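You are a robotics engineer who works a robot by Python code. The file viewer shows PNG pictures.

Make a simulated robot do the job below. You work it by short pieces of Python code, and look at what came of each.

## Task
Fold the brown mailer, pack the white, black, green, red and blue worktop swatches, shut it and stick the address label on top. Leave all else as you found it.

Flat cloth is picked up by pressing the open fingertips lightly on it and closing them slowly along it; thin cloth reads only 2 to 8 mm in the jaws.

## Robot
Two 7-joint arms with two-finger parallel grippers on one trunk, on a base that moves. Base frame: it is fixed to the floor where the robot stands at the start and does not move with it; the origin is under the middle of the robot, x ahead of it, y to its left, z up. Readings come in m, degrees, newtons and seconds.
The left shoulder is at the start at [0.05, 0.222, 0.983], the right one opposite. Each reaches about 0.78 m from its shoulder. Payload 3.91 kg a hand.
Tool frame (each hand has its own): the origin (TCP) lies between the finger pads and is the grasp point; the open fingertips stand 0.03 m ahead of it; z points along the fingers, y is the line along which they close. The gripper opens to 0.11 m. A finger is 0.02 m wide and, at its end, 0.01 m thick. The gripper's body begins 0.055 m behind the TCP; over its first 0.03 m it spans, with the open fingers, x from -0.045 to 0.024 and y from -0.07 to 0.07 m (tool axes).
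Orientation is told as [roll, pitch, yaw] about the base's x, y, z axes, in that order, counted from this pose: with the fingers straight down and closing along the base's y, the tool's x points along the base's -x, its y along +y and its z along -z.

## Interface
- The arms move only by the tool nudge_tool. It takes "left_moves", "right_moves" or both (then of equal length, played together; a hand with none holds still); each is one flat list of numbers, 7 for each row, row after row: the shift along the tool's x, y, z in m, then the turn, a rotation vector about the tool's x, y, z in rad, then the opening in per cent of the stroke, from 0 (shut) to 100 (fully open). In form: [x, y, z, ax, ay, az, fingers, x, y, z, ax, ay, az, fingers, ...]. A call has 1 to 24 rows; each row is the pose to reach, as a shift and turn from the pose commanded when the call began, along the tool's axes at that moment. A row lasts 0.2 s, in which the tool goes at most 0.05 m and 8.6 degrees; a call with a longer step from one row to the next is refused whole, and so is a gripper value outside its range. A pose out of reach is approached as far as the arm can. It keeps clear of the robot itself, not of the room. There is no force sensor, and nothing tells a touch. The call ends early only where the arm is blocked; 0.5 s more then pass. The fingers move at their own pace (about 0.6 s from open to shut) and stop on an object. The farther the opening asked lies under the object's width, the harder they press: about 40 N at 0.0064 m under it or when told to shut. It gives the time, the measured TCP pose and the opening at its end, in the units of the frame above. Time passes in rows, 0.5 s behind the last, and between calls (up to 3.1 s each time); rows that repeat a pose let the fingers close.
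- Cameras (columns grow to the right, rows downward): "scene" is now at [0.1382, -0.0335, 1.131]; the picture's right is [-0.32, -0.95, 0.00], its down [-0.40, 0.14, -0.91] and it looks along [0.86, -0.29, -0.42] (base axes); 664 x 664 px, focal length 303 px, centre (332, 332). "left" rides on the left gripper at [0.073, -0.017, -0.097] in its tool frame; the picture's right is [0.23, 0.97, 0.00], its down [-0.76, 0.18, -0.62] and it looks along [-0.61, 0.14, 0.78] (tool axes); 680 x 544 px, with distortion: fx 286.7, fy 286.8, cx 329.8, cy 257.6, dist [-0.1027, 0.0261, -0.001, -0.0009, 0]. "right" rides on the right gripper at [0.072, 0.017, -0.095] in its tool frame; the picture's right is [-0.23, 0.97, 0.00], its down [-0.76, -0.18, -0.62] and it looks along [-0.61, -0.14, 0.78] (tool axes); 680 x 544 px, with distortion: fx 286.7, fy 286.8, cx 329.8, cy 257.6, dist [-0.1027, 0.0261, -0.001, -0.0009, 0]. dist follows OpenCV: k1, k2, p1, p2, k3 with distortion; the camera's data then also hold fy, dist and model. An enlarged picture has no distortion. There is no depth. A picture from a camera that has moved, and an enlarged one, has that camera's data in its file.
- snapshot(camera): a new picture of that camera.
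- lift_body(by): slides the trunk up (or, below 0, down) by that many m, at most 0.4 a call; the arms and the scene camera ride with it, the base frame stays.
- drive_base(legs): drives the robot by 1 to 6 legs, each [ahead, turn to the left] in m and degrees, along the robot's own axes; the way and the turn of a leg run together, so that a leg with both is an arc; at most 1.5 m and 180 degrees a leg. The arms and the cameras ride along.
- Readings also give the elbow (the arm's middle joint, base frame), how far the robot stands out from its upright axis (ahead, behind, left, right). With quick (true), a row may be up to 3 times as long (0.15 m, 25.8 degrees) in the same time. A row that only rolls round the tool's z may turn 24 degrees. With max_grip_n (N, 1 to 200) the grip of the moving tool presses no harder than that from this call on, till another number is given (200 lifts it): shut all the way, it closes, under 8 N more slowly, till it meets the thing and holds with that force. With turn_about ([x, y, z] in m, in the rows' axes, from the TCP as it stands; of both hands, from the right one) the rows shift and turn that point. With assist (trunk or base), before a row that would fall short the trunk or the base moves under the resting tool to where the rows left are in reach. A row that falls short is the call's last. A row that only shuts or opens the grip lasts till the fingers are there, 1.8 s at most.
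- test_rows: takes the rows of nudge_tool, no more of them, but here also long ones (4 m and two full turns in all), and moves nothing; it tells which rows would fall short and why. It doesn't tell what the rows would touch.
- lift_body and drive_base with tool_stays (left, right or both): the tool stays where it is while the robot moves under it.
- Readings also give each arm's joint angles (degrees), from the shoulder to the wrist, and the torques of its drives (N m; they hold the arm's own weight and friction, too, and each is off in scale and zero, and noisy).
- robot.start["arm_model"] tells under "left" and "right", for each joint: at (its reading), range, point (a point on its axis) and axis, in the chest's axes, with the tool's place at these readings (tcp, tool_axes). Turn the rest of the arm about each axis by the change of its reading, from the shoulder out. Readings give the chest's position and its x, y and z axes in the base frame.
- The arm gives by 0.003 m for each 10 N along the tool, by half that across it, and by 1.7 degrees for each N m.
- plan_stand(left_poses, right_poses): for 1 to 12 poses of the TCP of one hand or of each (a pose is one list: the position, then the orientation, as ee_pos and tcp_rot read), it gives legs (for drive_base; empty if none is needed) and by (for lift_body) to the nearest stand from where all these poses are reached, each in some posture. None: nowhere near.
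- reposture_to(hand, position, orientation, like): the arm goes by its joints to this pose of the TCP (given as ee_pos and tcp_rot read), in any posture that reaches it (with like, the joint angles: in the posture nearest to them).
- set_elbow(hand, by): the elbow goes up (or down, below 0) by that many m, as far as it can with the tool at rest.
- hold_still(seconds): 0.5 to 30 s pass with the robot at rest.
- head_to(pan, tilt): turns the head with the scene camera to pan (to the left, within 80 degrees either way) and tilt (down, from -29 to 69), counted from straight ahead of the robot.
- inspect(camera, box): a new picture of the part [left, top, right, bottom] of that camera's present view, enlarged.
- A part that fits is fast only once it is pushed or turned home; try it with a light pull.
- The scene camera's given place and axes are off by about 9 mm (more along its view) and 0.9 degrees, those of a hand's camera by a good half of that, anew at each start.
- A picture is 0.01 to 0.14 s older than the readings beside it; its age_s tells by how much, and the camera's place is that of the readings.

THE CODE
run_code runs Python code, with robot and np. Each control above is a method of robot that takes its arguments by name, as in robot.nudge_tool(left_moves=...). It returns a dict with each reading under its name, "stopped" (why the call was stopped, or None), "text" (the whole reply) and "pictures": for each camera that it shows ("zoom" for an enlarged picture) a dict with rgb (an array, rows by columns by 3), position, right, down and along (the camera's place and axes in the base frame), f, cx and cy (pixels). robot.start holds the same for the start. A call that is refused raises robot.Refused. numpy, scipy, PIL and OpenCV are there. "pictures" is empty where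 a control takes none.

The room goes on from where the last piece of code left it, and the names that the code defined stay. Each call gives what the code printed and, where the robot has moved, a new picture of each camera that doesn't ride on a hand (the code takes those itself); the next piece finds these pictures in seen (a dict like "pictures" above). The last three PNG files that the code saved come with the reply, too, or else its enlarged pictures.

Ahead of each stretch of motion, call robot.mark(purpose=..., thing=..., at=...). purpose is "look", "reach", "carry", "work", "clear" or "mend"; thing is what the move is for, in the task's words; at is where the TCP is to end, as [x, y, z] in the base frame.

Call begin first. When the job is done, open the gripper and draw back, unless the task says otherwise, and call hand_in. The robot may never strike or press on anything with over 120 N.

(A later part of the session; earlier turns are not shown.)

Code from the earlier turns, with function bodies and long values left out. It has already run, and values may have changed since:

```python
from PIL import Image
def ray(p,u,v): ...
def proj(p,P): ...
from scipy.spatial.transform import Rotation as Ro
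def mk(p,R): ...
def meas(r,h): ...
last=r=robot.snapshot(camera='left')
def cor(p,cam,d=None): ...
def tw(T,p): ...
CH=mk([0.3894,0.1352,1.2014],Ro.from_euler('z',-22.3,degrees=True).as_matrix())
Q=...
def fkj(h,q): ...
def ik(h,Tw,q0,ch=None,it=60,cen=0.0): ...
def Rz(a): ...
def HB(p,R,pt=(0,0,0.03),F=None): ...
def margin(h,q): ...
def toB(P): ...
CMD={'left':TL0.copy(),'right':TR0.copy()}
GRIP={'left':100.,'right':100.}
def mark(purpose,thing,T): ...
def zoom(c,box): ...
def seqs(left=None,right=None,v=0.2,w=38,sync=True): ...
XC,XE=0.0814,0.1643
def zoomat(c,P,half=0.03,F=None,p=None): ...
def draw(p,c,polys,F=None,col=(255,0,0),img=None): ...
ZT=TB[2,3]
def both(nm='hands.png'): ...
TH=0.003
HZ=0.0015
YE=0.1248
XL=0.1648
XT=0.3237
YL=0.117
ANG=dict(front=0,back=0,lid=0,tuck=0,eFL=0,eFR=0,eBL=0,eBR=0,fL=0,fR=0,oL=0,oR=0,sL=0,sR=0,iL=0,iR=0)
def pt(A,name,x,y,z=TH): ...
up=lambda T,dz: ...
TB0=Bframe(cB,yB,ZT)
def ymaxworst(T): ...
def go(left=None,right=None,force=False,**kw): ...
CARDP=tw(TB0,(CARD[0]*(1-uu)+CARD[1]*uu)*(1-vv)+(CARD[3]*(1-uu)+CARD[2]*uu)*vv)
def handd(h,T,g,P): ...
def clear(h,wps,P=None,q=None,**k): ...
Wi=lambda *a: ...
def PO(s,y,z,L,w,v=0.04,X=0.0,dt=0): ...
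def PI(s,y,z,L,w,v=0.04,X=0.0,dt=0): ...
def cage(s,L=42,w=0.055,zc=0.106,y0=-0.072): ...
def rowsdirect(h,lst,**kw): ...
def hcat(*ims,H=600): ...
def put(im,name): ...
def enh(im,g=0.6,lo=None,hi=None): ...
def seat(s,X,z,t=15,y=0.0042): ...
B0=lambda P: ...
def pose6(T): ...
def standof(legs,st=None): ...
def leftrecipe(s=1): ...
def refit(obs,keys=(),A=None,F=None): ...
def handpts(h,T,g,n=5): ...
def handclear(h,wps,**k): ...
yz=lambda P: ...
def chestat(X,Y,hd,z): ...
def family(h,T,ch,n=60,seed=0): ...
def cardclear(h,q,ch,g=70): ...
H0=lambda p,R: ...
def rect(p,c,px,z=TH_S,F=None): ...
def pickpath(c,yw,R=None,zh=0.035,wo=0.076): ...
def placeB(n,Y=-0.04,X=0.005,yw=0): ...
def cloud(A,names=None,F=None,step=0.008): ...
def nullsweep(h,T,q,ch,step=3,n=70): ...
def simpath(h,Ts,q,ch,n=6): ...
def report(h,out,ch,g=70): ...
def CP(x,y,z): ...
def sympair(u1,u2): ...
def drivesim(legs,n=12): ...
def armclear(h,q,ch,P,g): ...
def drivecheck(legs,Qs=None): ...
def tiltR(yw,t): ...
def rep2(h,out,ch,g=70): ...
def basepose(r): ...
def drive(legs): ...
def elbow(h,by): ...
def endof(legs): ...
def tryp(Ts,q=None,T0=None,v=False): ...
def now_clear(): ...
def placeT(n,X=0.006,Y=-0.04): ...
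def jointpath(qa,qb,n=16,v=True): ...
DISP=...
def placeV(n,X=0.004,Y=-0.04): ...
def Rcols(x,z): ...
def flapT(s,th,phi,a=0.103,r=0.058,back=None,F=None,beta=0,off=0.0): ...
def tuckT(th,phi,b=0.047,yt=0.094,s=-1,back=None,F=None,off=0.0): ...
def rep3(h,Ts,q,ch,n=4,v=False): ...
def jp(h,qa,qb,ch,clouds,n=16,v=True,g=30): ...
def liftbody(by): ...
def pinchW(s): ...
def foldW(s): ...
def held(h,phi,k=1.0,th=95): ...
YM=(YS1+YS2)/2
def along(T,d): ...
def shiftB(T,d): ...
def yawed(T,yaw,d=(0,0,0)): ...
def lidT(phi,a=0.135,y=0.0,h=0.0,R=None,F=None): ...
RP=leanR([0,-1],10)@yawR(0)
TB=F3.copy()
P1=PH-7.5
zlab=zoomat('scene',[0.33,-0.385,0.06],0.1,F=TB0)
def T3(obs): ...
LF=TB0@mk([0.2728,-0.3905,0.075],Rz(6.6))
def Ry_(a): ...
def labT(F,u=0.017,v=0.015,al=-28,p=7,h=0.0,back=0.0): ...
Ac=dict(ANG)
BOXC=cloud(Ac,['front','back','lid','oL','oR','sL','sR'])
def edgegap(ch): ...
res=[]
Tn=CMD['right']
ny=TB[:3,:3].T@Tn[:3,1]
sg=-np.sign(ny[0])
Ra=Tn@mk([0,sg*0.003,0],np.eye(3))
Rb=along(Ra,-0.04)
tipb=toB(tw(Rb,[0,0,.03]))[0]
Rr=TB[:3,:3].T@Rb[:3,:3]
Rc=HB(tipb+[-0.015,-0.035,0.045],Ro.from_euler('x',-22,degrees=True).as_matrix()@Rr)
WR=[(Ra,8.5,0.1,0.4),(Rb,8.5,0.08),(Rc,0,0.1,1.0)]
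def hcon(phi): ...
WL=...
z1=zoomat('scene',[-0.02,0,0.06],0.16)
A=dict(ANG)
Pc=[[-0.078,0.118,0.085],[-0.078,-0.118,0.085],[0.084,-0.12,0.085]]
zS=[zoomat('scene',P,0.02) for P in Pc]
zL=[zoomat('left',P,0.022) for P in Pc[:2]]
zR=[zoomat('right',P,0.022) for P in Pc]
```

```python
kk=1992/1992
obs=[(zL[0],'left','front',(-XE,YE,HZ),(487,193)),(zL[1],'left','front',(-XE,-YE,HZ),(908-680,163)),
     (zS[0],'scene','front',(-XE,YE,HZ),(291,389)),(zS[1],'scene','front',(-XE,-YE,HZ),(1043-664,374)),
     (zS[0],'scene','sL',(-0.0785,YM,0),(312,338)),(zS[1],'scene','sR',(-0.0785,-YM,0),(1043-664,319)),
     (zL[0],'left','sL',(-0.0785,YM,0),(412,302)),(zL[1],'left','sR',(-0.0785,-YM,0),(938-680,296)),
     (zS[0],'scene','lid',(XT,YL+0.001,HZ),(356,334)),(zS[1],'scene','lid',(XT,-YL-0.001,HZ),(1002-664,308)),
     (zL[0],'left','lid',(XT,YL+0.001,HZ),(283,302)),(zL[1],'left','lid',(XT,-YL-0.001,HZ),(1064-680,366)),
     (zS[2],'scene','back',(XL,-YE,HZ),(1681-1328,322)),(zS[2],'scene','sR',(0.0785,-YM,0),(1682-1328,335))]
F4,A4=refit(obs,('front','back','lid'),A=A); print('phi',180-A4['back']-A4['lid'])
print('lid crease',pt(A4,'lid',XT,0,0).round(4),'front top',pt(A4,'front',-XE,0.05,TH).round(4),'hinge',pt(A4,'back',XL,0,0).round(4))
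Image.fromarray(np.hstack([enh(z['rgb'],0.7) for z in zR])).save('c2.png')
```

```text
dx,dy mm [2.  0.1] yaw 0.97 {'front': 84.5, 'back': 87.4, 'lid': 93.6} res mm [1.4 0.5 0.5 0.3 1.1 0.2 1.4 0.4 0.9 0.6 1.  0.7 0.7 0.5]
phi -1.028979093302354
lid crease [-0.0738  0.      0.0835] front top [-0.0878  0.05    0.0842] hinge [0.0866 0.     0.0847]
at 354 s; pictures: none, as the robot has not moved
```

```python
TB=F4.copy(); ANG['front']=A4['front']; ANG['back']=A4['back']
A=dict(A4); BOXC=cloud(A,['front','back','lid','oL','oR','sL','sR']); LH=handpts('left',meas(last,'left'),0,n=7)
def azR(az,p):
    "fingers at azimuth az, pitched down p, camera on top"
    return Rz(az)@Ry_(p)@Rcols([0,0,1],[1,0,0])
print(np.round(azR(90,22)-TB[:3,:3].T@CMD['right'][:3,:3],2))
for az,p,y in((90,50,-0.04),(75,45,-0.035),(60,42,-0.035),(45,38,-0.03)):
    R=azR(az,p); tipc=np.array([[a,b,0.0] for a in(-.01,.01) for b in(-.01,.01)]+[[a,b,-0.025] for a in(-.01,.01) for b in(-.016,.016)])@R.T
    xo=-0.0895-tipc[:4,0].max()
    Ta=HB([xo-0.016,y-0.05,0.105],azR((az+90)/2,(p+22)/2)); Tb=HB([xo-0.01,y,0.07],R); Tc=HB([xo+0.009,y,0.07],R)
    print(az,p,'corner x',tipc[:,0].round(3),'z',(0.07+tipc[:,2]).round(3))
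    rep3('right',[CMD['right'],Ta,Tb,Tc],Q['right'],CH)
    clear('right',[(Ta,0),(Tb,0)],P=BOXC); print('   end',{k:round(float(v),3) for k,v in handd('right',Tc,0,BOXC).items()}); clear('right',[(Ta,0),(Tb,0),(Tc,0)],P=LH)
```

```text
[[-0.25  0.03 -0.03]
 [ 0.02  0.12 -0.  ]
 [ 0.03  0.22 -0.  ]]
90 50 corner x [-0.01   0.01  -0.01   0.01  -0.016  0.016 -0.016  0.016] z [0.064 0.064 0.076 0.076 0.083 0.083 0.096 0.096]
  right err 0.0002 margin 12 [ 102   19 -135  108  -69    9  -25] end [  98   22 -129  103  -67   15  -31] glass -0.449 elbow z 0.33 card 0.117
right {'fing': 0.004, 'body': 0.029, 'cam': 0.119, 'wrist': 0.062, 'fore': 0.115, 'upper': 0.366}
   end {'fing': 0.0, 'body': 0.029, 'cam': 0.12, 'wrist': 0.059}
right {'fing': 0.039, 'body': 0.049, 'cam': 0.013, 'wrist': 0.057, 'fore': 0.102, 'upper': 0.363}
75 45 corner x [-0.011  0.008 -0.008  0.011 -0.022  0.009 -0.018  0.013] z [0.063 0.063 0.077 0.077 0.081 0.081 0.095 0.095]
  right err 0.0001 margin 0 [ 108   15 -147  117  -41  -17  -41] end [ 107   12 -145  111  -30  -14  -47] glass -0.405 elbow z 0.33 card 0.120
right {'fing': 0.006, 'body': 0.028, 'cam': 0.117, 'wrist': 0.063, 'fore': 0.116, 'upper': 0.378}
   end {'fing': 0.0, 'body': 0.024, 'cam': 0.114, 'wrist': 0.056}
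right {'fing': 0.039, 'body': 0.056, 'cam': 0.025, 'wrist': 0.066, 'fore': 0.113, 'upper': 0.334}
60 42 corner x [-0.012  0.005 -0.005  0.012 -0.026  0.001 -0.02   0.008] z [0.063 0.063 0.077 0.077 0.079 0.079 0.094 0.094]
  right err 0.0001 margin 0 [ 106   20 -147  123  -31  -30  -50] end [ 107    8 -146  118  -13  -34  -51] glass -0.390 elbow z 0.33 card 0.124
right {'fing': 0.007, 'body': 0.027, 'cam': 0.117, 'wrist': 0.074, 'fore': 0.127, 'upper': 0.363}
   end {'fing': 0.0, 'body': 0.024, 'cam': 0.114, 'wrist': 0.063}
right {'fing': 0.043, 'body': 0.064, 'cam': 0.036, 'wrist': 0.075, 'fore': 0.123, 'upper': 0.326}
45 38 corner x [-0.011  0.003 -0.003  0.011 -0.03  -0.007 -0.021  0.002] z [0.062 0.062 0.078 0.078 0.078 0.078 0.093 0.093]
  right err 0.0002 margin 3 [ 101   26 -144  127  -29  -38  -57] end [  98    8 -139  120    0  -54  -58] glass -0.389 elbow z 0.33 card 0.127
right {'fing': 0.008, 'body': 0.037, 'cam': 0.119, 'wrist': 0.089, 'fore': 0.141, 'upper': 0.319}
   end {'fing': 0.0, 'body': 0.025, 'cam': 0.114, 'wrist': 0.075}
right {'fing': 0.039, 'body': 0.07, 'cam': 0.044, 'wrist': 0.083, 'fore': 0.12, 'upper': 0.318}
at 354 s; pictures: none, as the robot has not moved
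```

```python
az,p,y=45,38,-0.028
R=azR(az,p); xo=-0.0895-0.0105
Ta=HB([xo-0.028,y-0.06,0.108],azR(66,30)); Tb=HB([xo-0.012,y,0.07],R); Tc=HB([xo+0.009,y,0.07],R)
go(right=[(Ta,0),(Tb,0),(Tc,0)],test=True)
for like in([80,15,-110,120,-20,-50,-40],[70,15,-95,120,-30,-50,-30],[88,12,-122,120,-10,-52,-48]):
    qb,e=ik('right',Tb,np.array(like,float)); print(qb.round(),round(e,4)); jp('right',Q['right'],qb,CH,{'box':BOXC,'lh':LH,'card':CARDP},v=(like[0]==80),g=0)
```

```text
rows 7
 ik right worst 0.0001 margin 2 [  98.    8. -138.  120.    0.  -54.  -58.] elbow [-0.26 -0.63  0.33] [-0.12 -0.39  0.42]
every row is in reach
[  93.   11. -134.  123.    1.  -58.  -65.] 0.0
   {'box': 0.008, 'lh': 0.029, 'card': 0.11}
     tip [-0.095 -0.165  0.148] dir [ 0.03  0.93 -0.37] wrist [-0.1  -0.37  0.23]
     tip [-0.088 -0.117  0.151] dir [ 0.08  0.94 -0.34] wrist [-0.11 -0.32  0.23]
     tip [-0.087 -0.076  0.15 ] dir [ 0.14  0.93 -0.33] wrist [-0.12 -0.28  0.22]
     tip [-0.09  -0.043  0.144] dir [ 0.2   0.92 -0.35] wrist [-0.13 -0.24  0.22]
     tip [-0.096 -0.018  0.132] dir [ 0.25  0.88 -0.39] wrist [-0.15 -0.21  0.22]
     tip [-0.103 -0.004  0.116] dir [ 0.31  0.83 -0.46] wrist [-0.17 -0.19  0.22]
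     tip [-0.11  -0.001  0.098] dir [ 0.38  0.76 -0.52] wrist [-0.19 -0.17  0.21]
     tip [-0.113 -0.01   0.082] dir [ 0.46  0.67 -0.58] wrist [-0.21 -0.16  0.21]
     tip [-0.112 -0.028  0.07 ] dir [ 0.56  0.56 -0.62] wrist [-0.23 -0.15  0.21]
[  90.   14. -131.  123.    1.  -58.  -70.] 0.0
   {'box': 0.006, 'lh': 0.029, 'card': 0.11}
[  95.   10. -136.  123.    1.  -58.  -62.] 0.0
   {'box': 0.009, 'lh': 0.03, 'card': 0.11}
at 354 s; pictures: scene
```

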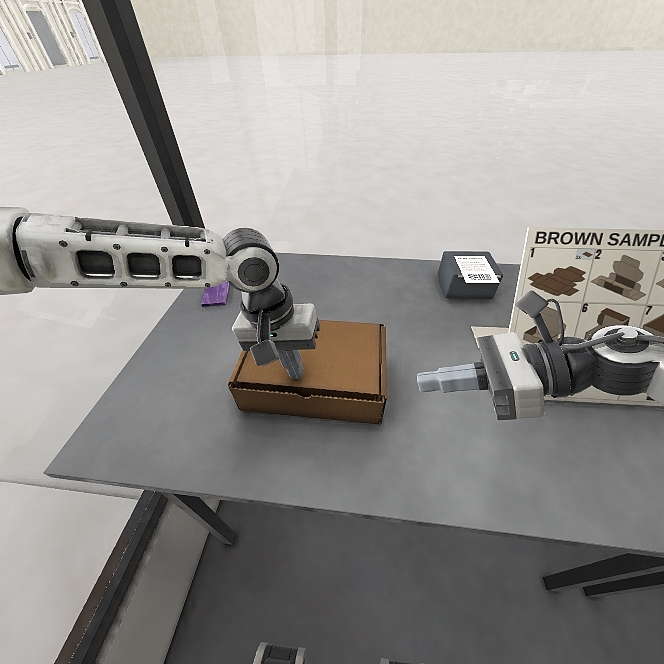

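```python
Tc=HB([xo+0.015,y,0.07],R)
Lp=shiftB(CMD['left'],[0,0,-0.004])
mark('work','front wall of the brown mailer',Tc)
r=go(left=[(CMD['left'],0,0.1,1.0),(Lp,0,0.1,0.4)],right=[(Ta,0,0.13),(Tb,0,0.1),(Tc,0,0.035)],w=36,sync=False)
a5,b5=both()
z1=zoomat('scene',[-0.02,0,0.06],0.16); Image.fromarray(enh(z1['rgb'],0.7)).save('b.png')
```

```text
t 357.1 stopped None chest z 1.2374
  left tip [-0.05    0.0198  0.0832] err mm [ 2.2 -0.9  3.1] deg [ 0.2 -0.4 -0.1] w 0.0 q [  90   36 -107  100   92  -64   60] elbow [-0.19  0.29  0.39]
  right tip [-0.088  -0.0291  0.0688] err mm [-3.  -1.1 -1.2] deg [-0.2  0.3  0.3] w 0.0001 q [  87   18 -127  119    3  -52  -77] elbow [-0.14 -0.38  0.36]
at 357 s; pictures: scene, hands.png, b.png
```

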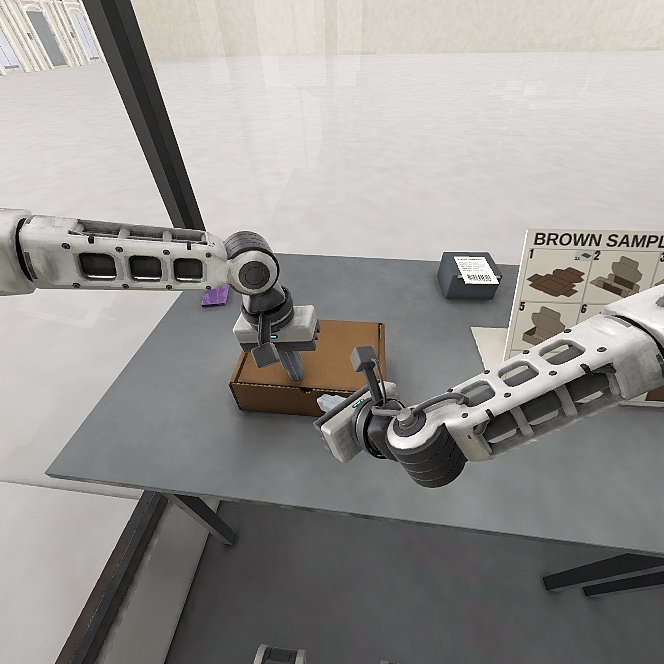

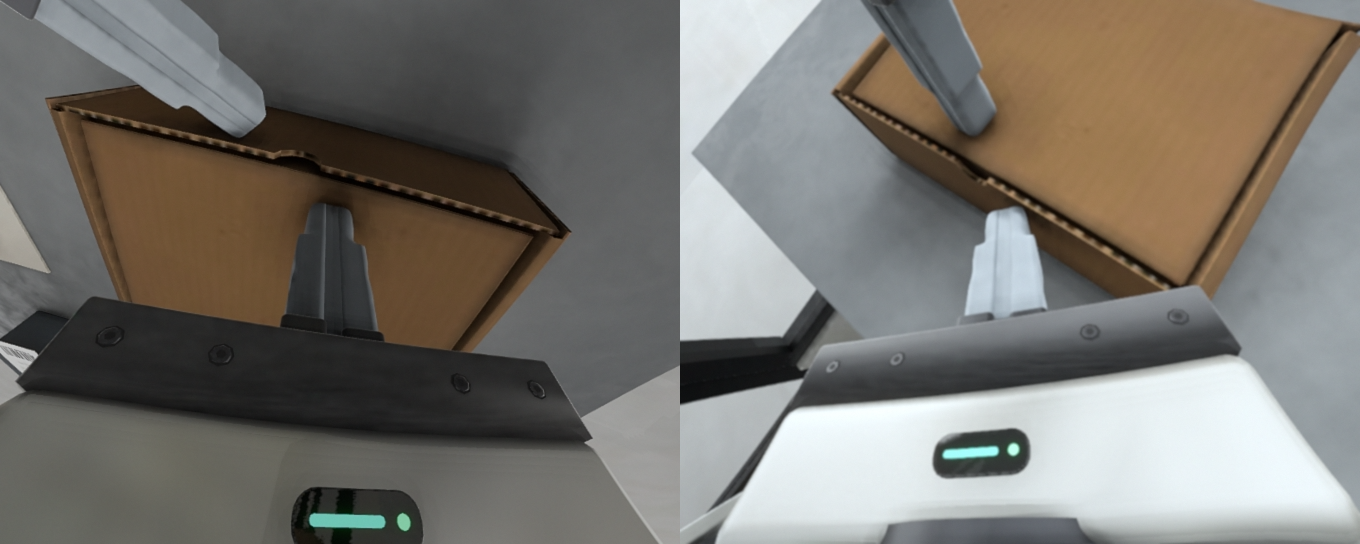

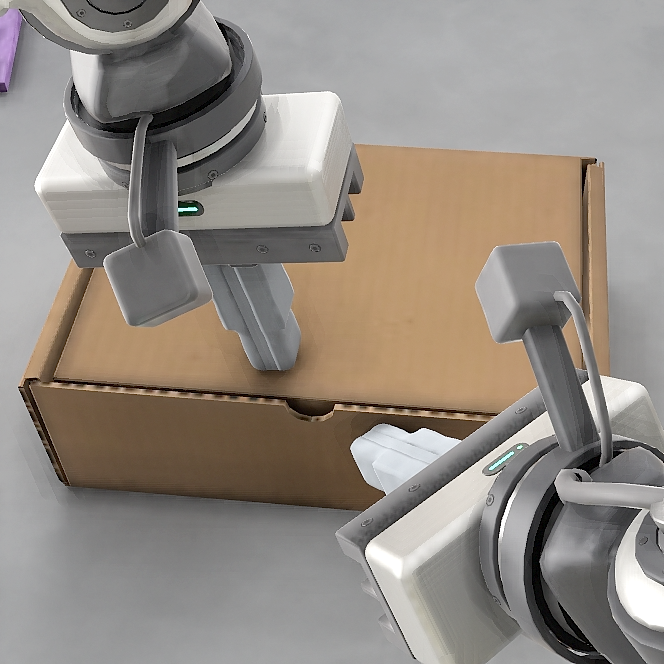

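```python
cands=[]
Pc_=tw(TB0,[[0.05,-0.62,0.05]])[0]
for k_,v_ in list(globals().items()):
    if isinstance(v_,dict) and 'rgb' in v_ and 'position' in v_:
        try:
            D=Pc_-np.array(v_['position']); dep=D@v_['along']
            if dep>0.05:
                uv=proj(v_,Pc_)[0]; H_,W_=v_['rgb'].shape[:2]
                if 0<uv[0]<W_ and 0<uv[1]<H_: cands.append((round(v_['f']/dep),k_,uv.round().tolist(),B0(np.array(v_['position']))[0].round(2).tolist()))
        except Exception as e: pass
cands.sort(reverse=True); print(cands[:12])
LBX=TB@mk([0.003-0.057,-0.02,0.0865],np.eye(3))
def placeT(al,v=0.018,p=8,h=0.0135): return labT(LBX,v=v,al=al,p=p,h=h)
res=[]
for al in(-28,-34):
  Tg=labT(LF,v=0.018,al=al); Tp=placeT(al)
  for X in(-0.4847,-0.45,-0.42):
    for Y in(-0.16,-0.19,-0.22):
      for hd in(-20,-28,-36,-44):
        ch=chestat(X,Y,hd,0.383)
        q,e=ik('left',Tg,np.array([72,0,-120,40,-10,-48,44.]),ch=ch,cen=0.03)
        if e>1e-3: continue
        o=simpath('left',[Tg,up(Tg,0.1),up(Tp,0.09),Tp],q,ch,5); Qs=np.array([x for x,e in o]); em=max(e for x,e in o)
        mg=min(margin('left',x) for x in list(Qs)+[q]); El=np.array([B0(tw(ch,fkj('left',x)[2][3]))[0] for x in Qs])
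        c=min(armclear('left',q,ch,CARDP,15).values()); b=min(armclear('left',q,ch,BOXC,15).values())
        res.append((mg if em<1e-3 else -em*1000,al,X,Y,hd,round(edgegap(ch),3),round(float(c),3),round(float(b),3),q.round().astype(int).tolist(),Qs[-1].round().astype(int).tolist(),round(float((El@[-0.045,1,0]-0.0077).max()),3)))
res.sort(key=lambda r:-r[0])
for r_ in res[:24]: print(round(r_[0]),r_[1:])
```

```text
[(1829, 'zcard', [531.0, 525.0], [-0.36, -0.15, 0.5]), (1153, 'RB4', [34.0, 204.0], [0.29, -0.43, 0.28]), (828, 'b0', [5.0, 276.0], [-0.09, -0.14, 0.28]), (696, 'l2', [15.0, 56.0], [-0.08, -0.14, 0.57]), (584, 'S2', [653.0, 328.0], [-0.28, -0.07, 0.46]), (569, 'l1', [56.0, 150.0], [-0.39, -0.28, 0.57]), (553, 's0', [625.0, 372.0], [-0.36, -0.15, 0.49]), (540, 'R0', [238.0, 330.0], [-0.41, -0.53, 0.38]), (527, 'r0', [241.0, 331.0], [-0.42, -0.53, 0.39]), (474, 'S0', [491.0, 313.0], [-0.57, -0.33, 0.28]), (456, 'r2', [234.0, 210.0], [-0.2, -0.35, 0.61]), (423, 'pc', [344.0, 303.0], [-0.3, -0.15, 0.47])]
0 (-28, -0.4847, -0.22, -44, 0.11, 0.046, 0.051, [72, 43, -123, 66, -23, -57, 55], [45, 90, -147, 127, -78, -104, 61], 0.199)
0 (-34, -0.4847, -0.19, -44, 0.109, 0.065, 0.035, [72, 40, -123, 62, -29, -51, 60], [48, 90, -147, 127, -81, -98, 60], 0.231)
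0 (-34, -0.4847, -0.22, -28, 0.125, 0.065, 0.033, [70, 18, -120, 41, -36, -39, 64], [68, 92, -147, 126, -84, -72, 58], 0.259)
0 (-34, -0.4847, -0.22, -36, 0.121, 0.065, 0.035, [72, 33, -122, 56, -33, -47, 62], [58, 96, -147, 126, -86, -83, 61], 0.234)
0 (-34, -0.4847, -0.22, -44, 0.11, 0.065, 0.037, [73, 45, -124, 66, -32, -53, 62], [45, 94, -147, 124, -84, -99, 65], 0.202)
-1 (-34, -0.45, -0.22, -36, 0.087, 0.065, 0.034, [73, 35, -123, 67, -30, -54, 57], [49, 90, -147, 128, -87, -93, 58], 0.226)
-1 (-34, -0.45, -0.22, -44, 0.076, 0.065, 0.037, [74, 47, -125, 76, -30, -59, 58], [37, 86, -147, 126, -85, -110, 60], 0.198)
-2 (-34, -0.4847, -0.19, -28, 0.124, 0.065, 0.031, [68, 12, -120, 32, -35, -36, 65], [68, 85, -147, 128, -78, -77, 53], 0.284)
-2 (-34, -0.45, -0.22, -20, 0.097, 0.065, 0.031, [69, 9, -120, 41, -35, -39, 60], [69, 84, -147, 128, -83, -72, 53], 0.277)
-3 (-34, -0.4847, -0.19, -36, 0.12, 0.065, 0.033, [71, 27, -120, 50, -30, -45, 60], [59, 90, -147, 128, -81, -85, 56], 0.262)
-3 (-28, -0.4847, -0.22, -36, 0.121, 0.046, 0.048, [71, 30, -120, 56, -24, -51, 54], [57, 91, -147, 129, -78, -90, 56], 0.232)
-4 (-34, -0.45, -0.22, -28, 0.09, 0.065, 0.032, [72, 23, -121, 56, -31, -47, 57], [60, 90, -147, 129, -86, -80, 55], 0.256)
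-4 (-28, -0.4847, -0.22, -28, 0.125, 0.046, 0.046, [69, 16, -119, 41, -26, -43, 55], [66, 87, -147, 129, -76, -81, 53], 0.256)
-9 (-34, -0.45, -0.19, -44, 0.075, 0.065, 0.035, [73, 42, -123, 72, -27, -58, 56], [40, 83, -147, 129, -83, -109, 55], 0.196)
-10 (-28, -0.4847, -0.19, -44, 0.109, 0.046, 0.049, [72, 38, -121, 61, -21, -56, 54], [48, 86, -147, 130, -75, -105, 56], 0.193)
-10 (-34, -0.4847, -0.16, -44, 0.108, 0.065, 0.033, [71, 35, -121, 56, -27, -50, 59], [51, 86, -147, 130, -78, -99, 55], 0.246)
-10 (-34, -0.42, -0.22, -28, 0.06, 0.065, 0.031, [73, 25, -122, 66, -29, -54, 53], [8, 88, -101, 130, -90, -85, 52], 0.224)
-10 (-34, -0.42, -0.22, -44, 0.046, 0.065, 0.036, [74, 48, -126, 83, -29, -65, 55], [14, 82, -129, 126, -89, -114, 55], 0.168)
-10 (-34, -0.45, -0.19, -20, 0.095, 0.065, 0.029, [67, 2, -120, 30, -35, -35, 62], [46, 81, -122, 130, -79, -71, 47], 0.292)
-11 (-28, -0.45, -0.22, -36, 0.087, 0.046, 0.047, [72, 33, -121, 67, -22, -59, 51], [-5, 88, -92, 130, -82, -97, 53], 0.186)
-11 (-34, -0.42, -0.22, -20, 0.067, 0.065, 0.029, [71, 13, -121, 54, -31, -47, 54], [55, 84, -139, 130, -87, -76, 51], 0.271)
-11 (-34, -0.45, -0.19, -36, 0.085, 0.065, 0.032, [72, 30, -121, 62, -27, -53, 55], [10, 87, -104, 130, -85, -91, 52], 0.219)
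-12 (-28, -0.45, -0.22, -44, 0.076, 0.046, 0.051, [73, 45, -123, 76, -22, -64, 53], [36, 83, -145, 128, -80, -115, 57], 0.17)
-12 (-34, -0.42, -0.22, -36, 0.057, 0.065, 0.033, [73, 37, -123, 75, -28, -60, 54], [41, 85, -146, 129, -89, -102, 54], 0.198)
at 357 s; pictures: none, as the robot has not moved
```

```python
X0_,Y0_=-0.4857,-0.1635
for al in(-26,-32):
    Tg=labT(LF,v=0.018,al=al); Tp=placeT(al); print('al',al)
    for hd in(-32,-38,-44):
        ch=chestat(X0_,Y0_,hd,0.383); q,e=ik('left',Tg,np.array([72,20,-120,40,-20,-48,54.]),ch=ch,cen=0.03)
        print('  pick hd',hd,q.round(),round(e,4),'card',{k:round(float(v),3) for k,v in armclear('left',q,ch,CARDP,15).items() if v<0.08},'box',{k:round(float(v),3) for k,v in armclear('left',q,ch,BOXC,15).items() if v<0.08})
    for hd in(10,4,-5,-15):
        ch=chestat(X0_,Y0_,hd,0.383); fam=family('left',Tp,ch,n=14); fam.sort(key=lambda q:-margin('left',q))
        for q in fam[:3]: print('  place hd',hd,q.round(),round(margin('left',q)),'elbow',B0(tw(ch,fkj('left',q)[2][3]))[0].round(2))
    print('  body vs box at place',{k:round(float(v),3) for k,v in handd('left',Tp,0,BOXC).items()})
```

```text
al -26
  pick hd -32 [  66.    9. -115.   28.  -21.  -41.   50.] 0.0 card {'body': 0.048, 'wrist': 0.039, 'fore': 0.046} box {'wrist': 0.075, 'fore': 0.046}
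  pick hd -38 [  68.   22. -115.   44.  -19.  -49.   48.] 0.0 card {'body': 0.048, 'wrist': 0.039, 'fore': 0.046} box {'wrist': 0.075, 'fore': 0.047}
  pick hd -44 [  69.   33. -115.   55.  -18.  -55.   49.] 0.0 card {'body': 0.048, 'wrist': 0.039, 'fore': 0.046} box {'wrist': 0.075, 'fore': 0.049}
  place hd 10 [  -9.   13.  -24.  115.   28.  -19. -106.] 29 elbow [-0.51  0.12  0.09]
  place hd 10 [ -6.  20. -29. 115.  11. -17. -83.] 29 elbow [-0.5   0.15  0.1 ]
  place hd 10 [ -5.  22. -32. 115.   4. -16. -74.] 29 elbow [-0.5   0.16  0.1 ]
  place hd 4 [ -16.   12.  -17.  119.   29.  -19. -108.] 25 elbow [-0.52  0.12  0.1 ]
  place hd 4 [-11.  23. -25. 119.  -3. -16. -68.] 25 elbow [-0.5   0.17  0.11]
  place hd 4 [ -5.  33. -35. 119. -31. -19. -32.] 25 elbow [-0.47  0.21  0.13]
  place hd -5 [ -25.   11.   -7.  124.   32.  -16. -111.] 20 elbow [-0.52  0.12  0.11]
  place hd -5 [-22.  26. -17. 124. -19. -14. -50.] 20 elbow [-0.49  0.18  0.12]
  place hd -5 [-12.  43. -33. 124. -53. -27.  -4.] 20 elbow [-0.43  0.25  0.16]
  place hd -15 [ -35.    9.    3.  128.   37.  -12. -115.] 16 elbow [-0.51  0.12  0.13]
  place hd -15 [-35.  17.  -1. 128.  -4.  -9. -70.] 16 elbow [-0.5   0.16  0.14]
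  place hd -15 [-35.  17.  -2. 128.  -7.  -9. -66.] 16 elbow [-0.5   0.16  0.14]
  body vs box at place {'fing': 0.002, 'body': 0.016, 'cam': 0.015, 'wrist': 0.047}
al -32
  pick hd -32 [  67.   13. -117.   32.  -30.  -38.   58.] 0.0 card {'body': 0.06, 'wrist': 0.059, 'fore': 0.068} box {'wrist': 0.054, 'fore': 0.034}
  pick hd -38 [  69.   25. -117.   46.  -27.  -45.   55.] 0.0 card {'body': 0.06, 'wrist': 0.059, 'fore': 0.068} box {'wrist': 0.054, 'fore': 0.035}
  pick hd -44 [  70.   36. -117.   56.  -26.  -50.   55.] 0.0 card {'body': 0.06, 'wrist': 0.059, 'fore': 0.068} box {'wrist': 0.054, 'fore': 0.037}
  place hd 10 [ -2.  26. -32. 113.  28. -14. -93.] 31 elbow [-0.49  0.18  0.11]
  place hd 10 [  0.  29. -35. 113.  17. -12. -79.] 31 elbow [-0.48  0.2   0.12]
  place hd 10 [  2.  31. -37. 113.   8. -12. -69.] 31 elbow [-0.48  0.21  0.12]
  place hd 4 [ -9.  27. -25. 117.  24. -13. -90.] 27 elbow [-0.49  0.19  0.12]
  place hd 4 [ -12.   20.  -18.  117.   45.  -17. -116.] 27 elbow [-0.5   0.15  0.1 ]
  place hd 4 [ -7.  31. -29. 117.   6. -11. -68.] 27 elbow [-0.48  0.21  0.12]
  place hd -5 [ -23.   19.   -8.  122.   48.  -15. -119.] 22 elbow [-0.5   0.16  0.12]
  place hd -5 [-21.  28. -13. 122.  19. -10. -85.] 22 elbow [-0.48  0.19  0.13]
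  place hd -5 [-20.  31. -16. 122.   2.  -9. -66.] 22 elbow [-0.48  0.21  0.13]
  place hd -15 [ -34.   10.    7.  127.   67.  -17. -141.] 17 elbow [-0.51  0.13  0.13]
  place hd -15 [-35.  25.  -1. 127.  13.  -6. -79.] 17 elbow [-0.48  0.2   0.15]
  place hd -15 [-35.  30.  -3. 127. -30.  -6. -33.] 17 elbow [-0.47  0.21  0.16]
  body vs box at place {'fing': 0.002, 'body': 0.01, 'cam': 0.005, 'wrist': 0.039}
at 357 s; pictures: none, as the robot has not moved
```

```python
print(DISP.shape)
AL=-26
Tg=labT(LF,v=0.018,al=AL)
LEG=[[0.045,-37]]
chs=drivesim(LEG); ch1=chs[-1]; print('end stand',B0(ch1[:3,3]).round(3),'edge gap',round(min(edgegap(c) for c in chs),3))
Tready1=up(along(Tg,-0.13),0.095)            # at the new stand
Tready0=CH@np.linalg.inv(ch1)@Tready1        # same posture at the present stand
print('ready tip now',toB(tw(Tready0,[0,0,.03])).round(3),'dir',(TB[:3,:3].T@Tready0[:3,2]).round(2))
def mixT(Ta,Tb,t,dz=0.0,pt_=(0,0,-0.1),tr=None):
    tr=t if tr is None else tr
    rv=Ro.from_matrix(Ta[:3,:3].T@Tb[:3,:3]).as_rotvec(); R=Ta[:3,:3]@Ro.from_rotvec(rv*tr).as_matrix()
    p=tw(Ta,pt_)[0]*(1-t)+tw(Tb,pt_)[0]*t+[0,0,dz]; return mk(p-R@np.array(pt_),R)
La=up(CMD['left'],0.03)
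WL=[(La,0,0.08)]+[(mixT(La,Tready0,t,dz=0.035*np.sin(np.pi*t)),g) for t,g in((0.2,4),(0.4,10),(0.6,18),(0.8,24),(1,28))]
Rk1=shiftB(CMD['right'],[-0.02,-0.003,0.002])
Rk2=HB([-0.125,-0.12,0.135],azR(48,42))
WR=[(Rk1,0,0.06),(Rk2,0,0.12)]
qL=rep3('left',[CMD['left']]+[w[0] for w in WL],Q['left'],CH,v=True); qR=rep3('right',[CMD['right']]+[w[0] for w in WR],Q['right'],CH)
clear('left',WL[1:],P=BOXC); print([round(ymaxworst(w[0]),3) for w in WL])
S,n=seqs(WL,WR,0.2,40,False); print('rows',n,'hand-hand',[round(min(handd('left',S['left'][i][0],20,handpts('right',S['right'][i][0],0)).values()),3) for i in range(n)])
for h,q in(('left',qL),('right',qR)):
    for nm_,P in(('box',BOXC),('card',CARDP),('disp',DISP)):
        print(h,nm_,round(min(min(armclear(h,q,c,P,28).values()) for c in chs),3),end='; ')
    print('glass',round(max(B0(tw(c,fkj(h,q)[2][3]))[0]@[-0.045,1,0]-0.0077 for c in chs),3))
Tpre=along(Tg,-0.045)
path=[Tready1,up(along(Tg,-0.075),0.025),Tpre,Tg]
o=simpath('left',path,qL,ch1,4); RH=handpts('right',ch1@fkj('right',qR)[0],0)
for nm_,P in(('box',BOXC),('card',CARDP),('disp',DISP),('rh',RH)): print(nm_,{k:round(float(min(armclear('left',q,ch1,P,28)[k] for q,e in o)),3) for k in('fing','body','cam','wrist','fore','upper')})
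print(o[-1][0].round(),max(e for q,e in o))
```

```text
(237, 3)
end stand [[-0.444 -0.174  0.388]] edge gap 0.08
ready tip now [[0.103 0.125 0.184]] dir [ 0.96  0.26 -0.11]
  left err 0.0001 margin 1 [ 103   22 -146  106    4  -86   55] end [ 103   22 -146  106    4  -86   55] glass 0.243 elbow z 0.39 card 0.324
      [  93   37 -106  101   95  -67   60] [-0.21  0.24  0.4 ]
      [ 100   35 -111  105   81  -72   57] [-0.21  0.23  0.42]
      [ 104   33 -118  108   65  -76   55] [-0.21  0.22  0.44]
      [ 106   30 -126  110   46  -78   53] [-0.2   0.21  0.45]
      [ 106   27 -135  110   25  -81   54] [-0.19  0.2   0.45]
      [ 103   22 -146  106    4  -86   55] [-0.18  0.18  0.43]
  right err 0.0001 margin 3 [ 105   38 -135  141    9  -46  -84] end [ 105   38 -135  141    9  -46  -84] glass -0.443 elbow z 0.36 card 0.220
left {'fing': 0.011, 'body': 0.035, 'cam': 0.078, 'wrist': 0.07, 'fore': 0.076, 'upper': 0.275}
[np.float64(0.248), np.float64(0.245), np.float64(0.245), np.float64(0.249), np.float64(0.255), np.float64(0.262)]
rows 16 hand-hand [np.float64(0.04), np.float64(0.051), np.float64(0.07), np.float64(0.087), np.float64(0.105), np.float64(0.127), np.float64(0.139), np.float64(0.135), np.float64(0.13), np.float64(0.129), np.float64(0.128), np.float64(0.129), np.float64(0.135), np.float64(0.14), np.float64(0.136), np.float64(0.136)]
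left box 0.035; left card 0.053; left disp 0.133; glass 0.164
right box 0.06; right card 0.177; right disp 0.375; glass -0.552
box {'fing': 0.134, 'body': 0.086, 'cam': 0.041, 'wrist': 0.057, 'fore': 0.054, 'upper': 0.173}
card {'fing': 0.057, 'body': 0.031, 'cam': 0.098, 'wrist': 0.039, 'fore': 0.046, 'upper': 0.246}
disp {'fing': 0.014, 'body': 0.061, 'cam': 0.112, 'wrist': 0.087, 'fore': 0.151, 'upper': 0.373}
rh {'fing': 0.258, 'body': 0.178, 'cam': 0.205, 'wrist': 0.136, 'fore': 0.141, 'upper': 0.241}
[  79.   11. -146.   53.   -0.  -58.   62.] 0.00018419101522765068
at 357 s; pictures: none, as the robot has not moved
```

```python
Tready1=up(along(Tg,-0.11),0.085); Tready1[:3,3]+=TB0[:3,:3]@[0.004,0.012,0]
Tready0=CH@np.linalg.inv(ch1)@Tready1
La=up(CMD['left'],0.032)
WL=[(La,0,0.08)]+[(mixT(La,Tready0,t,dz=0.04*np.sin(np.pi*t)**0.8 if t<1 else 0),g) for t,g in((0.2,4),(0.4,10),(0.6,18),(0.8,24),(1,28))]
Rk2=HB([-0.1,-0.115,0.14],azR(56,48))
Rk15=HB([-0.112,-0.06,0.105],azR(50,42))
WR=[(Rk1,0,0.06),(Rk15,0,0.1),(Rk2,0,0.1)]
qL=rep3('left',[CMD['left']]+[w[0] for w in WL],Q['left'],CH); qR=rep3('right',[CMD['right']]+[w[0] for w in WR],Q['right'],CH)
clear('left',[(w[0],w[1]) for w in WL],P=BOXC); clear('right',[(w[0],w[1]) for w in WR[1:]],P=BOXC)
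S,n=seqs(WL,WR,0.2,40,False); print('rows',n,'hand-hand',min(round(float(min(handd('left',S['left'][i][0],20,handpts('right',S['right'][i][0],0)).values())),3) for i in range(n)))
for h,q in(('left',qL),('right',qR)):
    for nm_,P in(('box',BOXC),('card',CARDP),('disp',DISP)):
        print(h,nm_,round(min(min(armclear(h,q,c,P,28).values()) for c in chs),3),end='; ')
print()
go(left=WL,right=WR,v=0.2,w=40,sync=False,test=True)
```

```text
left err 0.0001 margin 2 [ 100   25 -145  102    1  -82   54] end [ 100   25 -145  102    1  -82   54] glass 0.243 elbow z 0.39 card 0.324
  right err 0.0001 margin 7 [ 117   32 -140  132   23  -27  -92] end [ 117   32 -140  132   23  -27  -92] glass -0.443 elbow z 0.36 card 0.201
left {'fing': 0.028, 'body': 0.024, 'cam': 0.072, 'wrist': 0.057, 'fore': 0.062, 'upper': 0.272}
right {'fing': 0.002, 'body': 0.051, 'cam': 0.135, 'wrist': 0.094, 'fore': 0.148, 'upper': 0.353}
rows 17 hand-hand 0.039
left box 0.023; left card 0.052; left disp 0.11; right box 0.054; right card 0.154; right disp 0.349; 
rows 17
 ik left worst 0.0000 margin 2 [ 100.   25. -145.  102.    1.  -82.   54.] elbow [-0.21  0.19  0.39] [-0.18  0.24  0.45]
 ik right worst 0.0002 margin 7 [ 117.   32. -140.  132.   23.  -27.  -92.] elbow [-0.17 -0.51  0.36] [-0.13 -0.44  0.49]
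every row is in reach
at 357 s; pictures: scene
```

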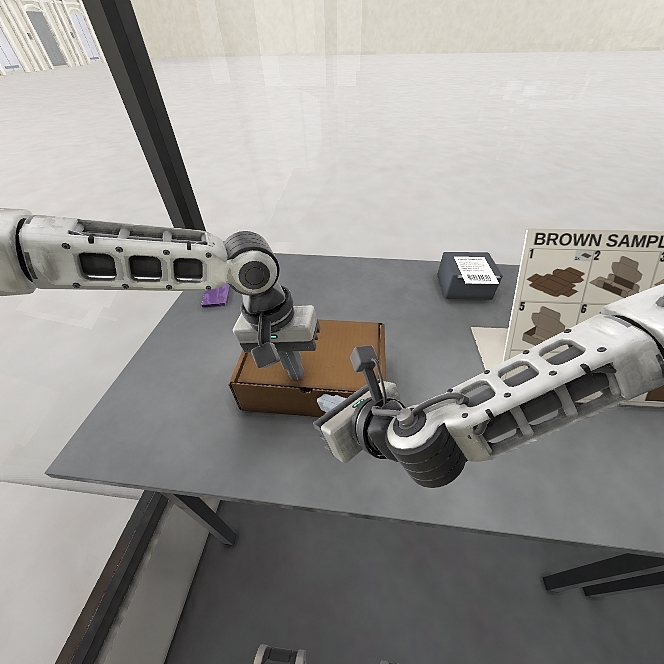

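```python
WL2=[(CMD['left'],0,0.1,0.3)]+WL
mark('clear','lid of the brown mailer',Tready0)
r=go(left=WL2,right=WR,v=0.2,w=40,sync=False)
a6,b6=both()
z1=zoomat('scene',[-0.02,0,0.06],0.16); Image.fromarray(enh(z1['rgb'],0.7)).save('b.png')
```

```text
t 361.7 stopped None chest z 1.233
  left tip [0.1174 0.1423 0.1738] err mm [-0.9 -0.   1.8] deg [ 0.  -0.3 -0. ] w 0.0308 q [  90   36 -127  103   -8  -82   38] elbow [-0.19  0.3   0.37]
  right tip [-0.1018 -0.1137  0.1396] err mm [-1.8  1.3 -0.4] deg [-0.1 -0.   0. ] w 0.0001 q [ 115   34 -137  132   29  -29  -99] elbow [-0.19 -0.46  0.48]
at 362 s; pictures: scene, hands.png, b.png
```

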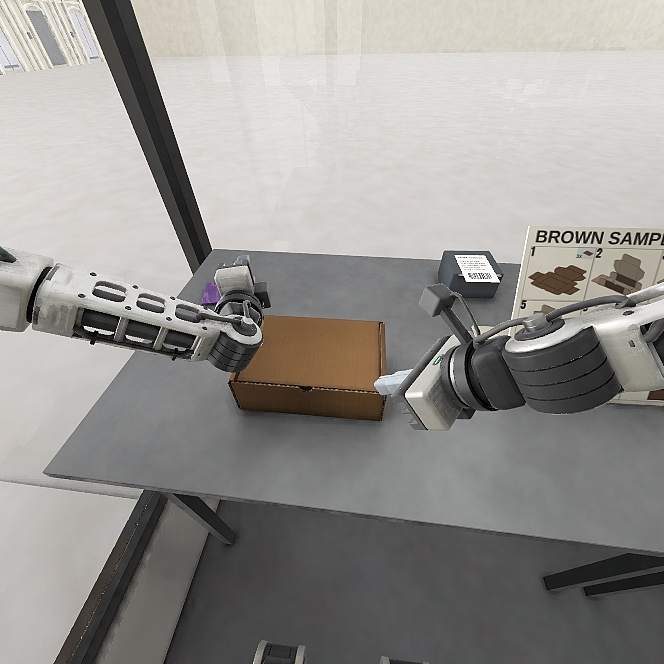

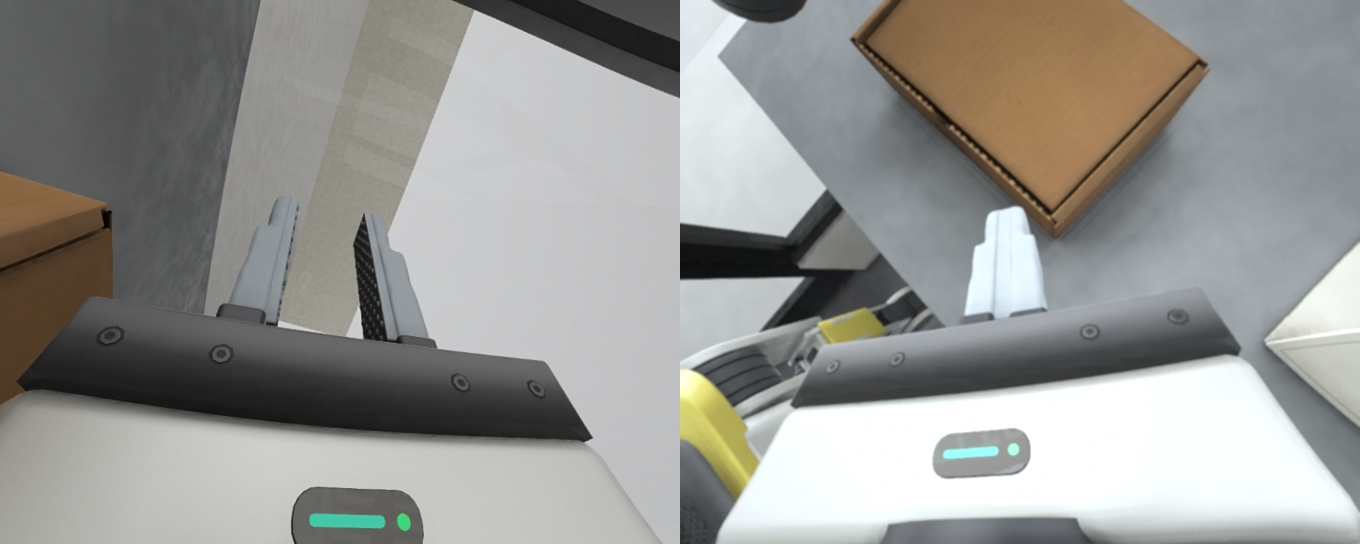

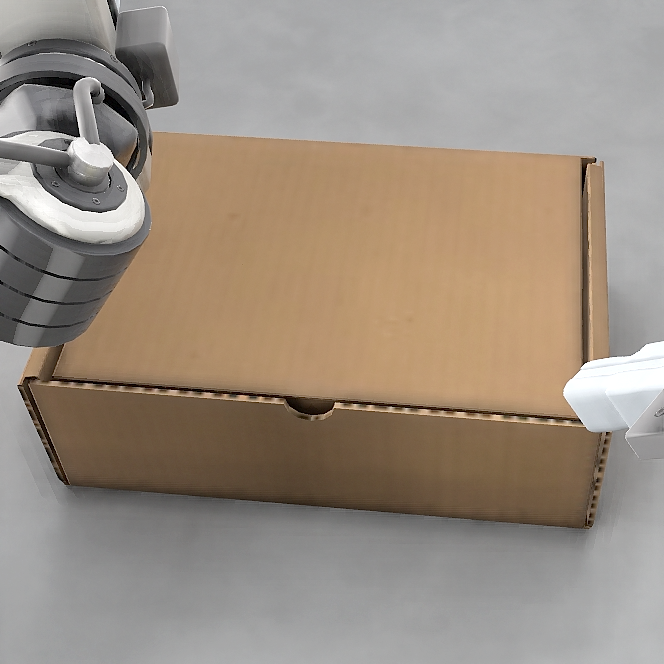

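```python
Pc=[[-0.078,0.118,0.085],[-0.078,-0.118,0.085],[0.084,-0.12,0.085]]
zS=[zoomat('scene',P,0.02) for P in Pc]; zR=[zoomat('right',P,0.02) for P in Pc]
Image.fromarray(np.hstack([enh(z['rgb'],0.7) for z in zS])).save('a.png')
print([z['rgb'].shape for z in zR])
Image.fromarray(np.hstack([enh(z['rgb'][:544],0.7) for z in zR])).save('b.png')
chs=drivesim(LEG)
for h in Q:
    for nm_,P in(('box',BOXC),('card',CARDP),('disp',DISP)):
        print(h,nm_,round(min(min(armclear(h,Q[h],c,P,GRIP[h]).values()) for c in chs),3),end='; ')
    print('glass',round(max(B0(tw(c,fkj(h,Q[h])[2][3]))[0]@[-0.045,1,0]-0.0077 for c in chs),3))
print({k:v for k,v in last.items() if 'stands out' in k or 'ahead' in k})
```

```text
[(545, 680, 3), (545, 680, 3), (545, 680, 3)]
left box 0.024; left card 0.052; left disp 0.111; glass 0.222
right box 0.052; right card 0.164; right disp 0.36; glass -0.538
{'stands out': [0.614, 0.293, 0.454, 0.45]}
at 362 s; pictures: a.png
```

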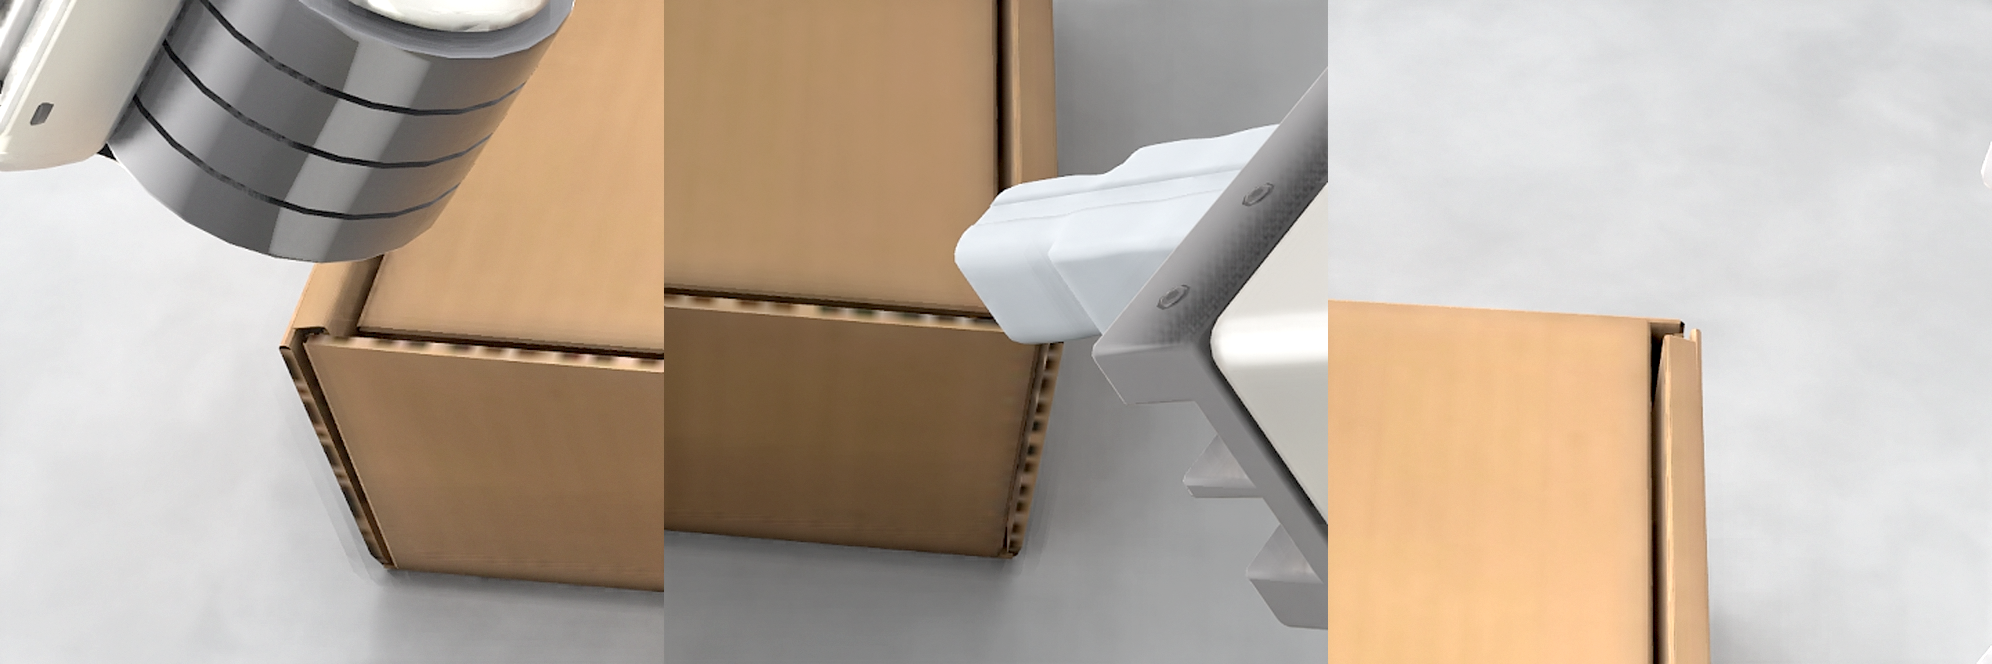

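```python
Image.fromarray(hcat(*[enh(z['rgb'],0.7) for z in zR],H=436)).save('rc.png')
```

```text
at 362 s; pictures: rc.png
```

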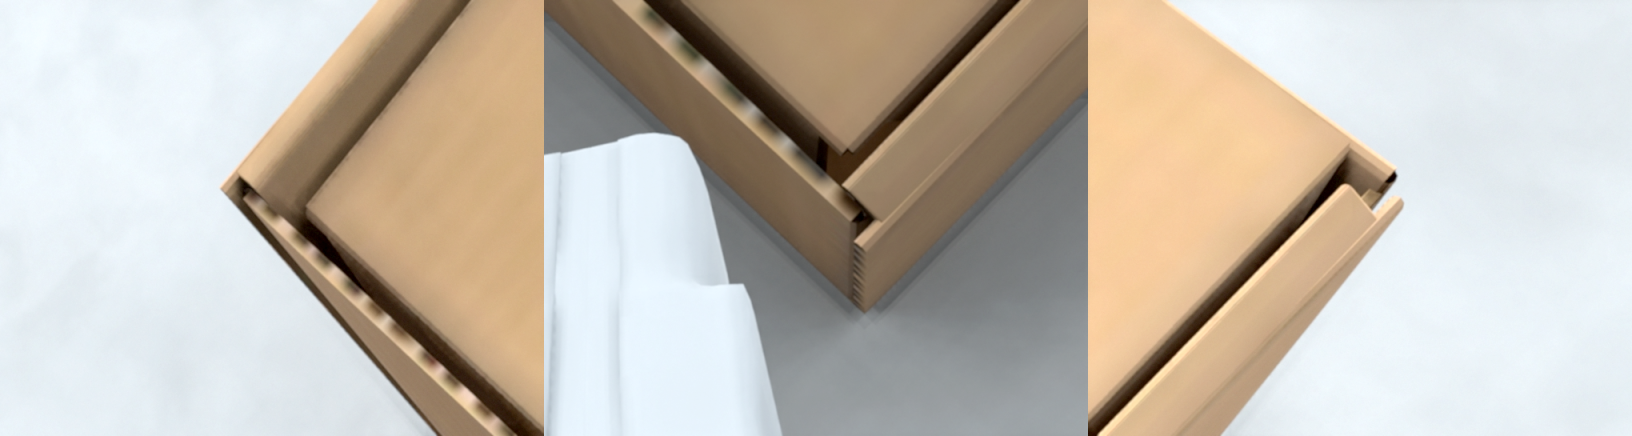

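```python
k=545/436
obs=[(zR[0],'right','front',(-XE,YE,HZ),(247*k,194*k)),(zR[1],'right','front',(-XE,-YE,HZ),((859-544)*k,216*k)),
     (zR[0],'right','lid',(XT,YL+0.001,HZ),(308*k,211*k)),(zR[1],'right','lid',(XT,-YL-0.001,HZ),((847-544)*k,149*k)),
     (zR[2],'right','back',(XL,-YE,HZ),((1392-1088)*k,177*k)),(zR[2],'right','sR',(0.0785,-YM,0),((1362-1088)*k,201*k)),
     (zR[1],'right','sR',(-0.0785,-YM,0),((859-544)*k,202*k)),
     (zS[0],'scene','front',(-XE,YE,HZ),(307,339)),(zS[0],'scene','sL',(-0.0785,YM,0),(312,328)),(zS[0],'scene','lid',(XT,YL+0.001,HZ),(359,325)),
     (zS[2],'scene','back',(XL,-YE,HZ),(1681-1328,325)),(zS[2],'scene','sR',(0.0785,-YM,0),(1682-1328,339))]
F5,A5=refit(obs,('front','back','lid'),A=A); print('phi',180-A5['back']-A5['lid'])
TB=F5.copy(); A=dict(A5); ANG['front']=A5['front']; ANG['back']=A5['back']; BOXC=cloud(A,['front','back','lid','oL','oR','sL','sR'])
print('lid front',pt(A,'lid',XT,0,0).round(4),'lid back',pt(A,'lid',XL,0,0).round(4)); print((np.linalg.inv(TB0)@TB).round(4))
Tg=labT(LF,v=0.018,al=AL)
mark('reach','address label',Tg)
r=drive(LEG)
for h in CMD: CMD[h]=meas(last,h)
a7,b7=both()
```

```text
dx,dy mm [3.9 3.2] yaw 0.92 {'front': 91.0, 'back': 87.4, 'lid': 94.2} res mm [1.2 1.8 0.8 3.1 2.1 2.6 2.8 2.4 3.1 2.7 3.1 3. ]
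phi -1.6525568606127052
lid front [-0.0737  0.      0.0817] lid back [0.0851 0.     0.0863]
[[ 0.9982 -0.0603  0.      0.0011]
 [ 0.0603  0.9982  0.     -0.0453]
 [ 0.      0.      1.      0.    ]
 [ 0.      0.      0.      1.    ]]
stand [-0.444  -0.1738] -33.5 None
t 364.1 stopped None chest z 1.2339
  left tip [ 0.1698 -0.2937  0.1737] err mm [2.9 0.  1.6] deg [ 0.1 -0.2  0.1] w 0.0308 q [  89   36 -127  103   -8  -82   38] elbow [0.02 0.02 0.37]
  right tip [-0.16   -0.3602  0.1387] err mm [ 3.9  0.  -1.3] deg [-0.1  0.2 -0. ] w 0.0001 q [ 115   34 -137  132   29  -29  -99] elbow [-0.45 -0.58  0.48]
at 364 s; pictures: scene, hands.png
```

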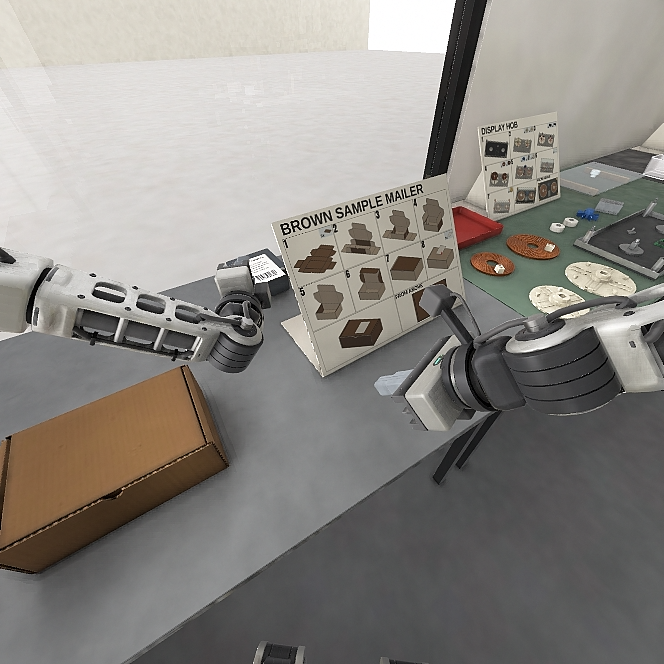

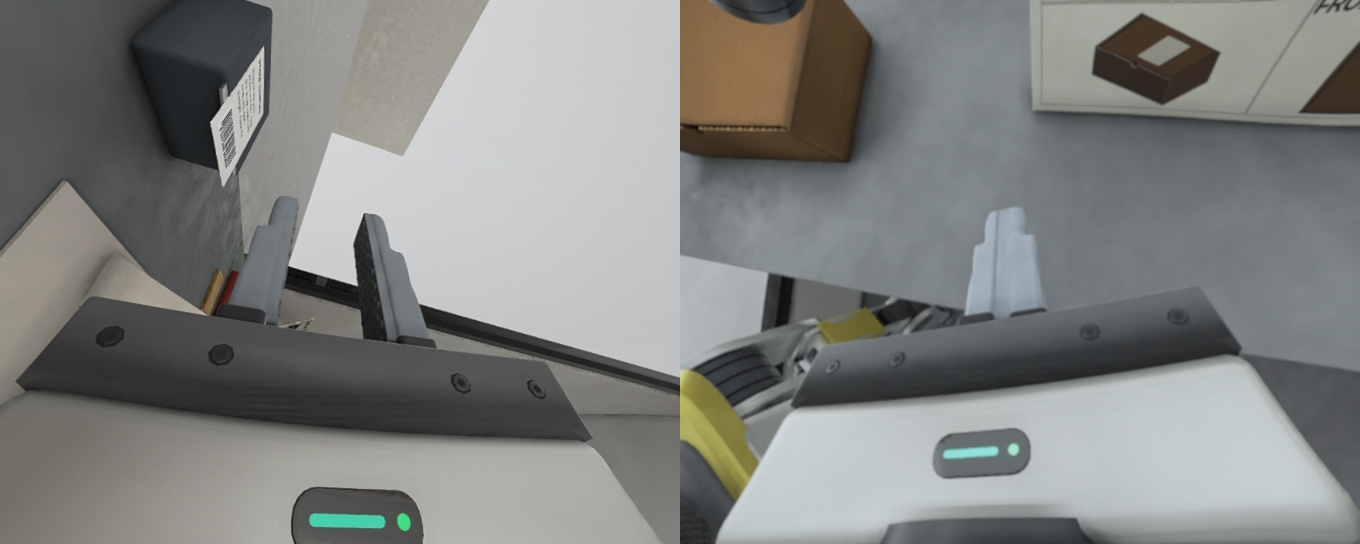

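```python
zA=zoomat('left',[0.05,0,0],0.06,F=LF); zB=zoomat('scene',[0.04,0,0],0.06,F=LF)
LAB=[[(0,0.038,0),(0,-0.038,0),(0.1143,-0.038,0),(0.1143,0.038,0),(0,0.038,0)]]
Image.fromarray(hcat(draw(zA,'left',LAB,F=LF),draw(zB,'scene',LAB,F=LF),H=664)).save('a.png')
zC=zoom('scene',[330,240,470,380]); zD=zoom('right',[380,0,580,130])
Image.fromarray(hcat(zC['rgb'],zD['rgb'],H=664)).save('c.png')
print(zA['rgb'].shape)
```

```text
(545, 680, 3)
at 364 s; pictures: a.png, c.png
```

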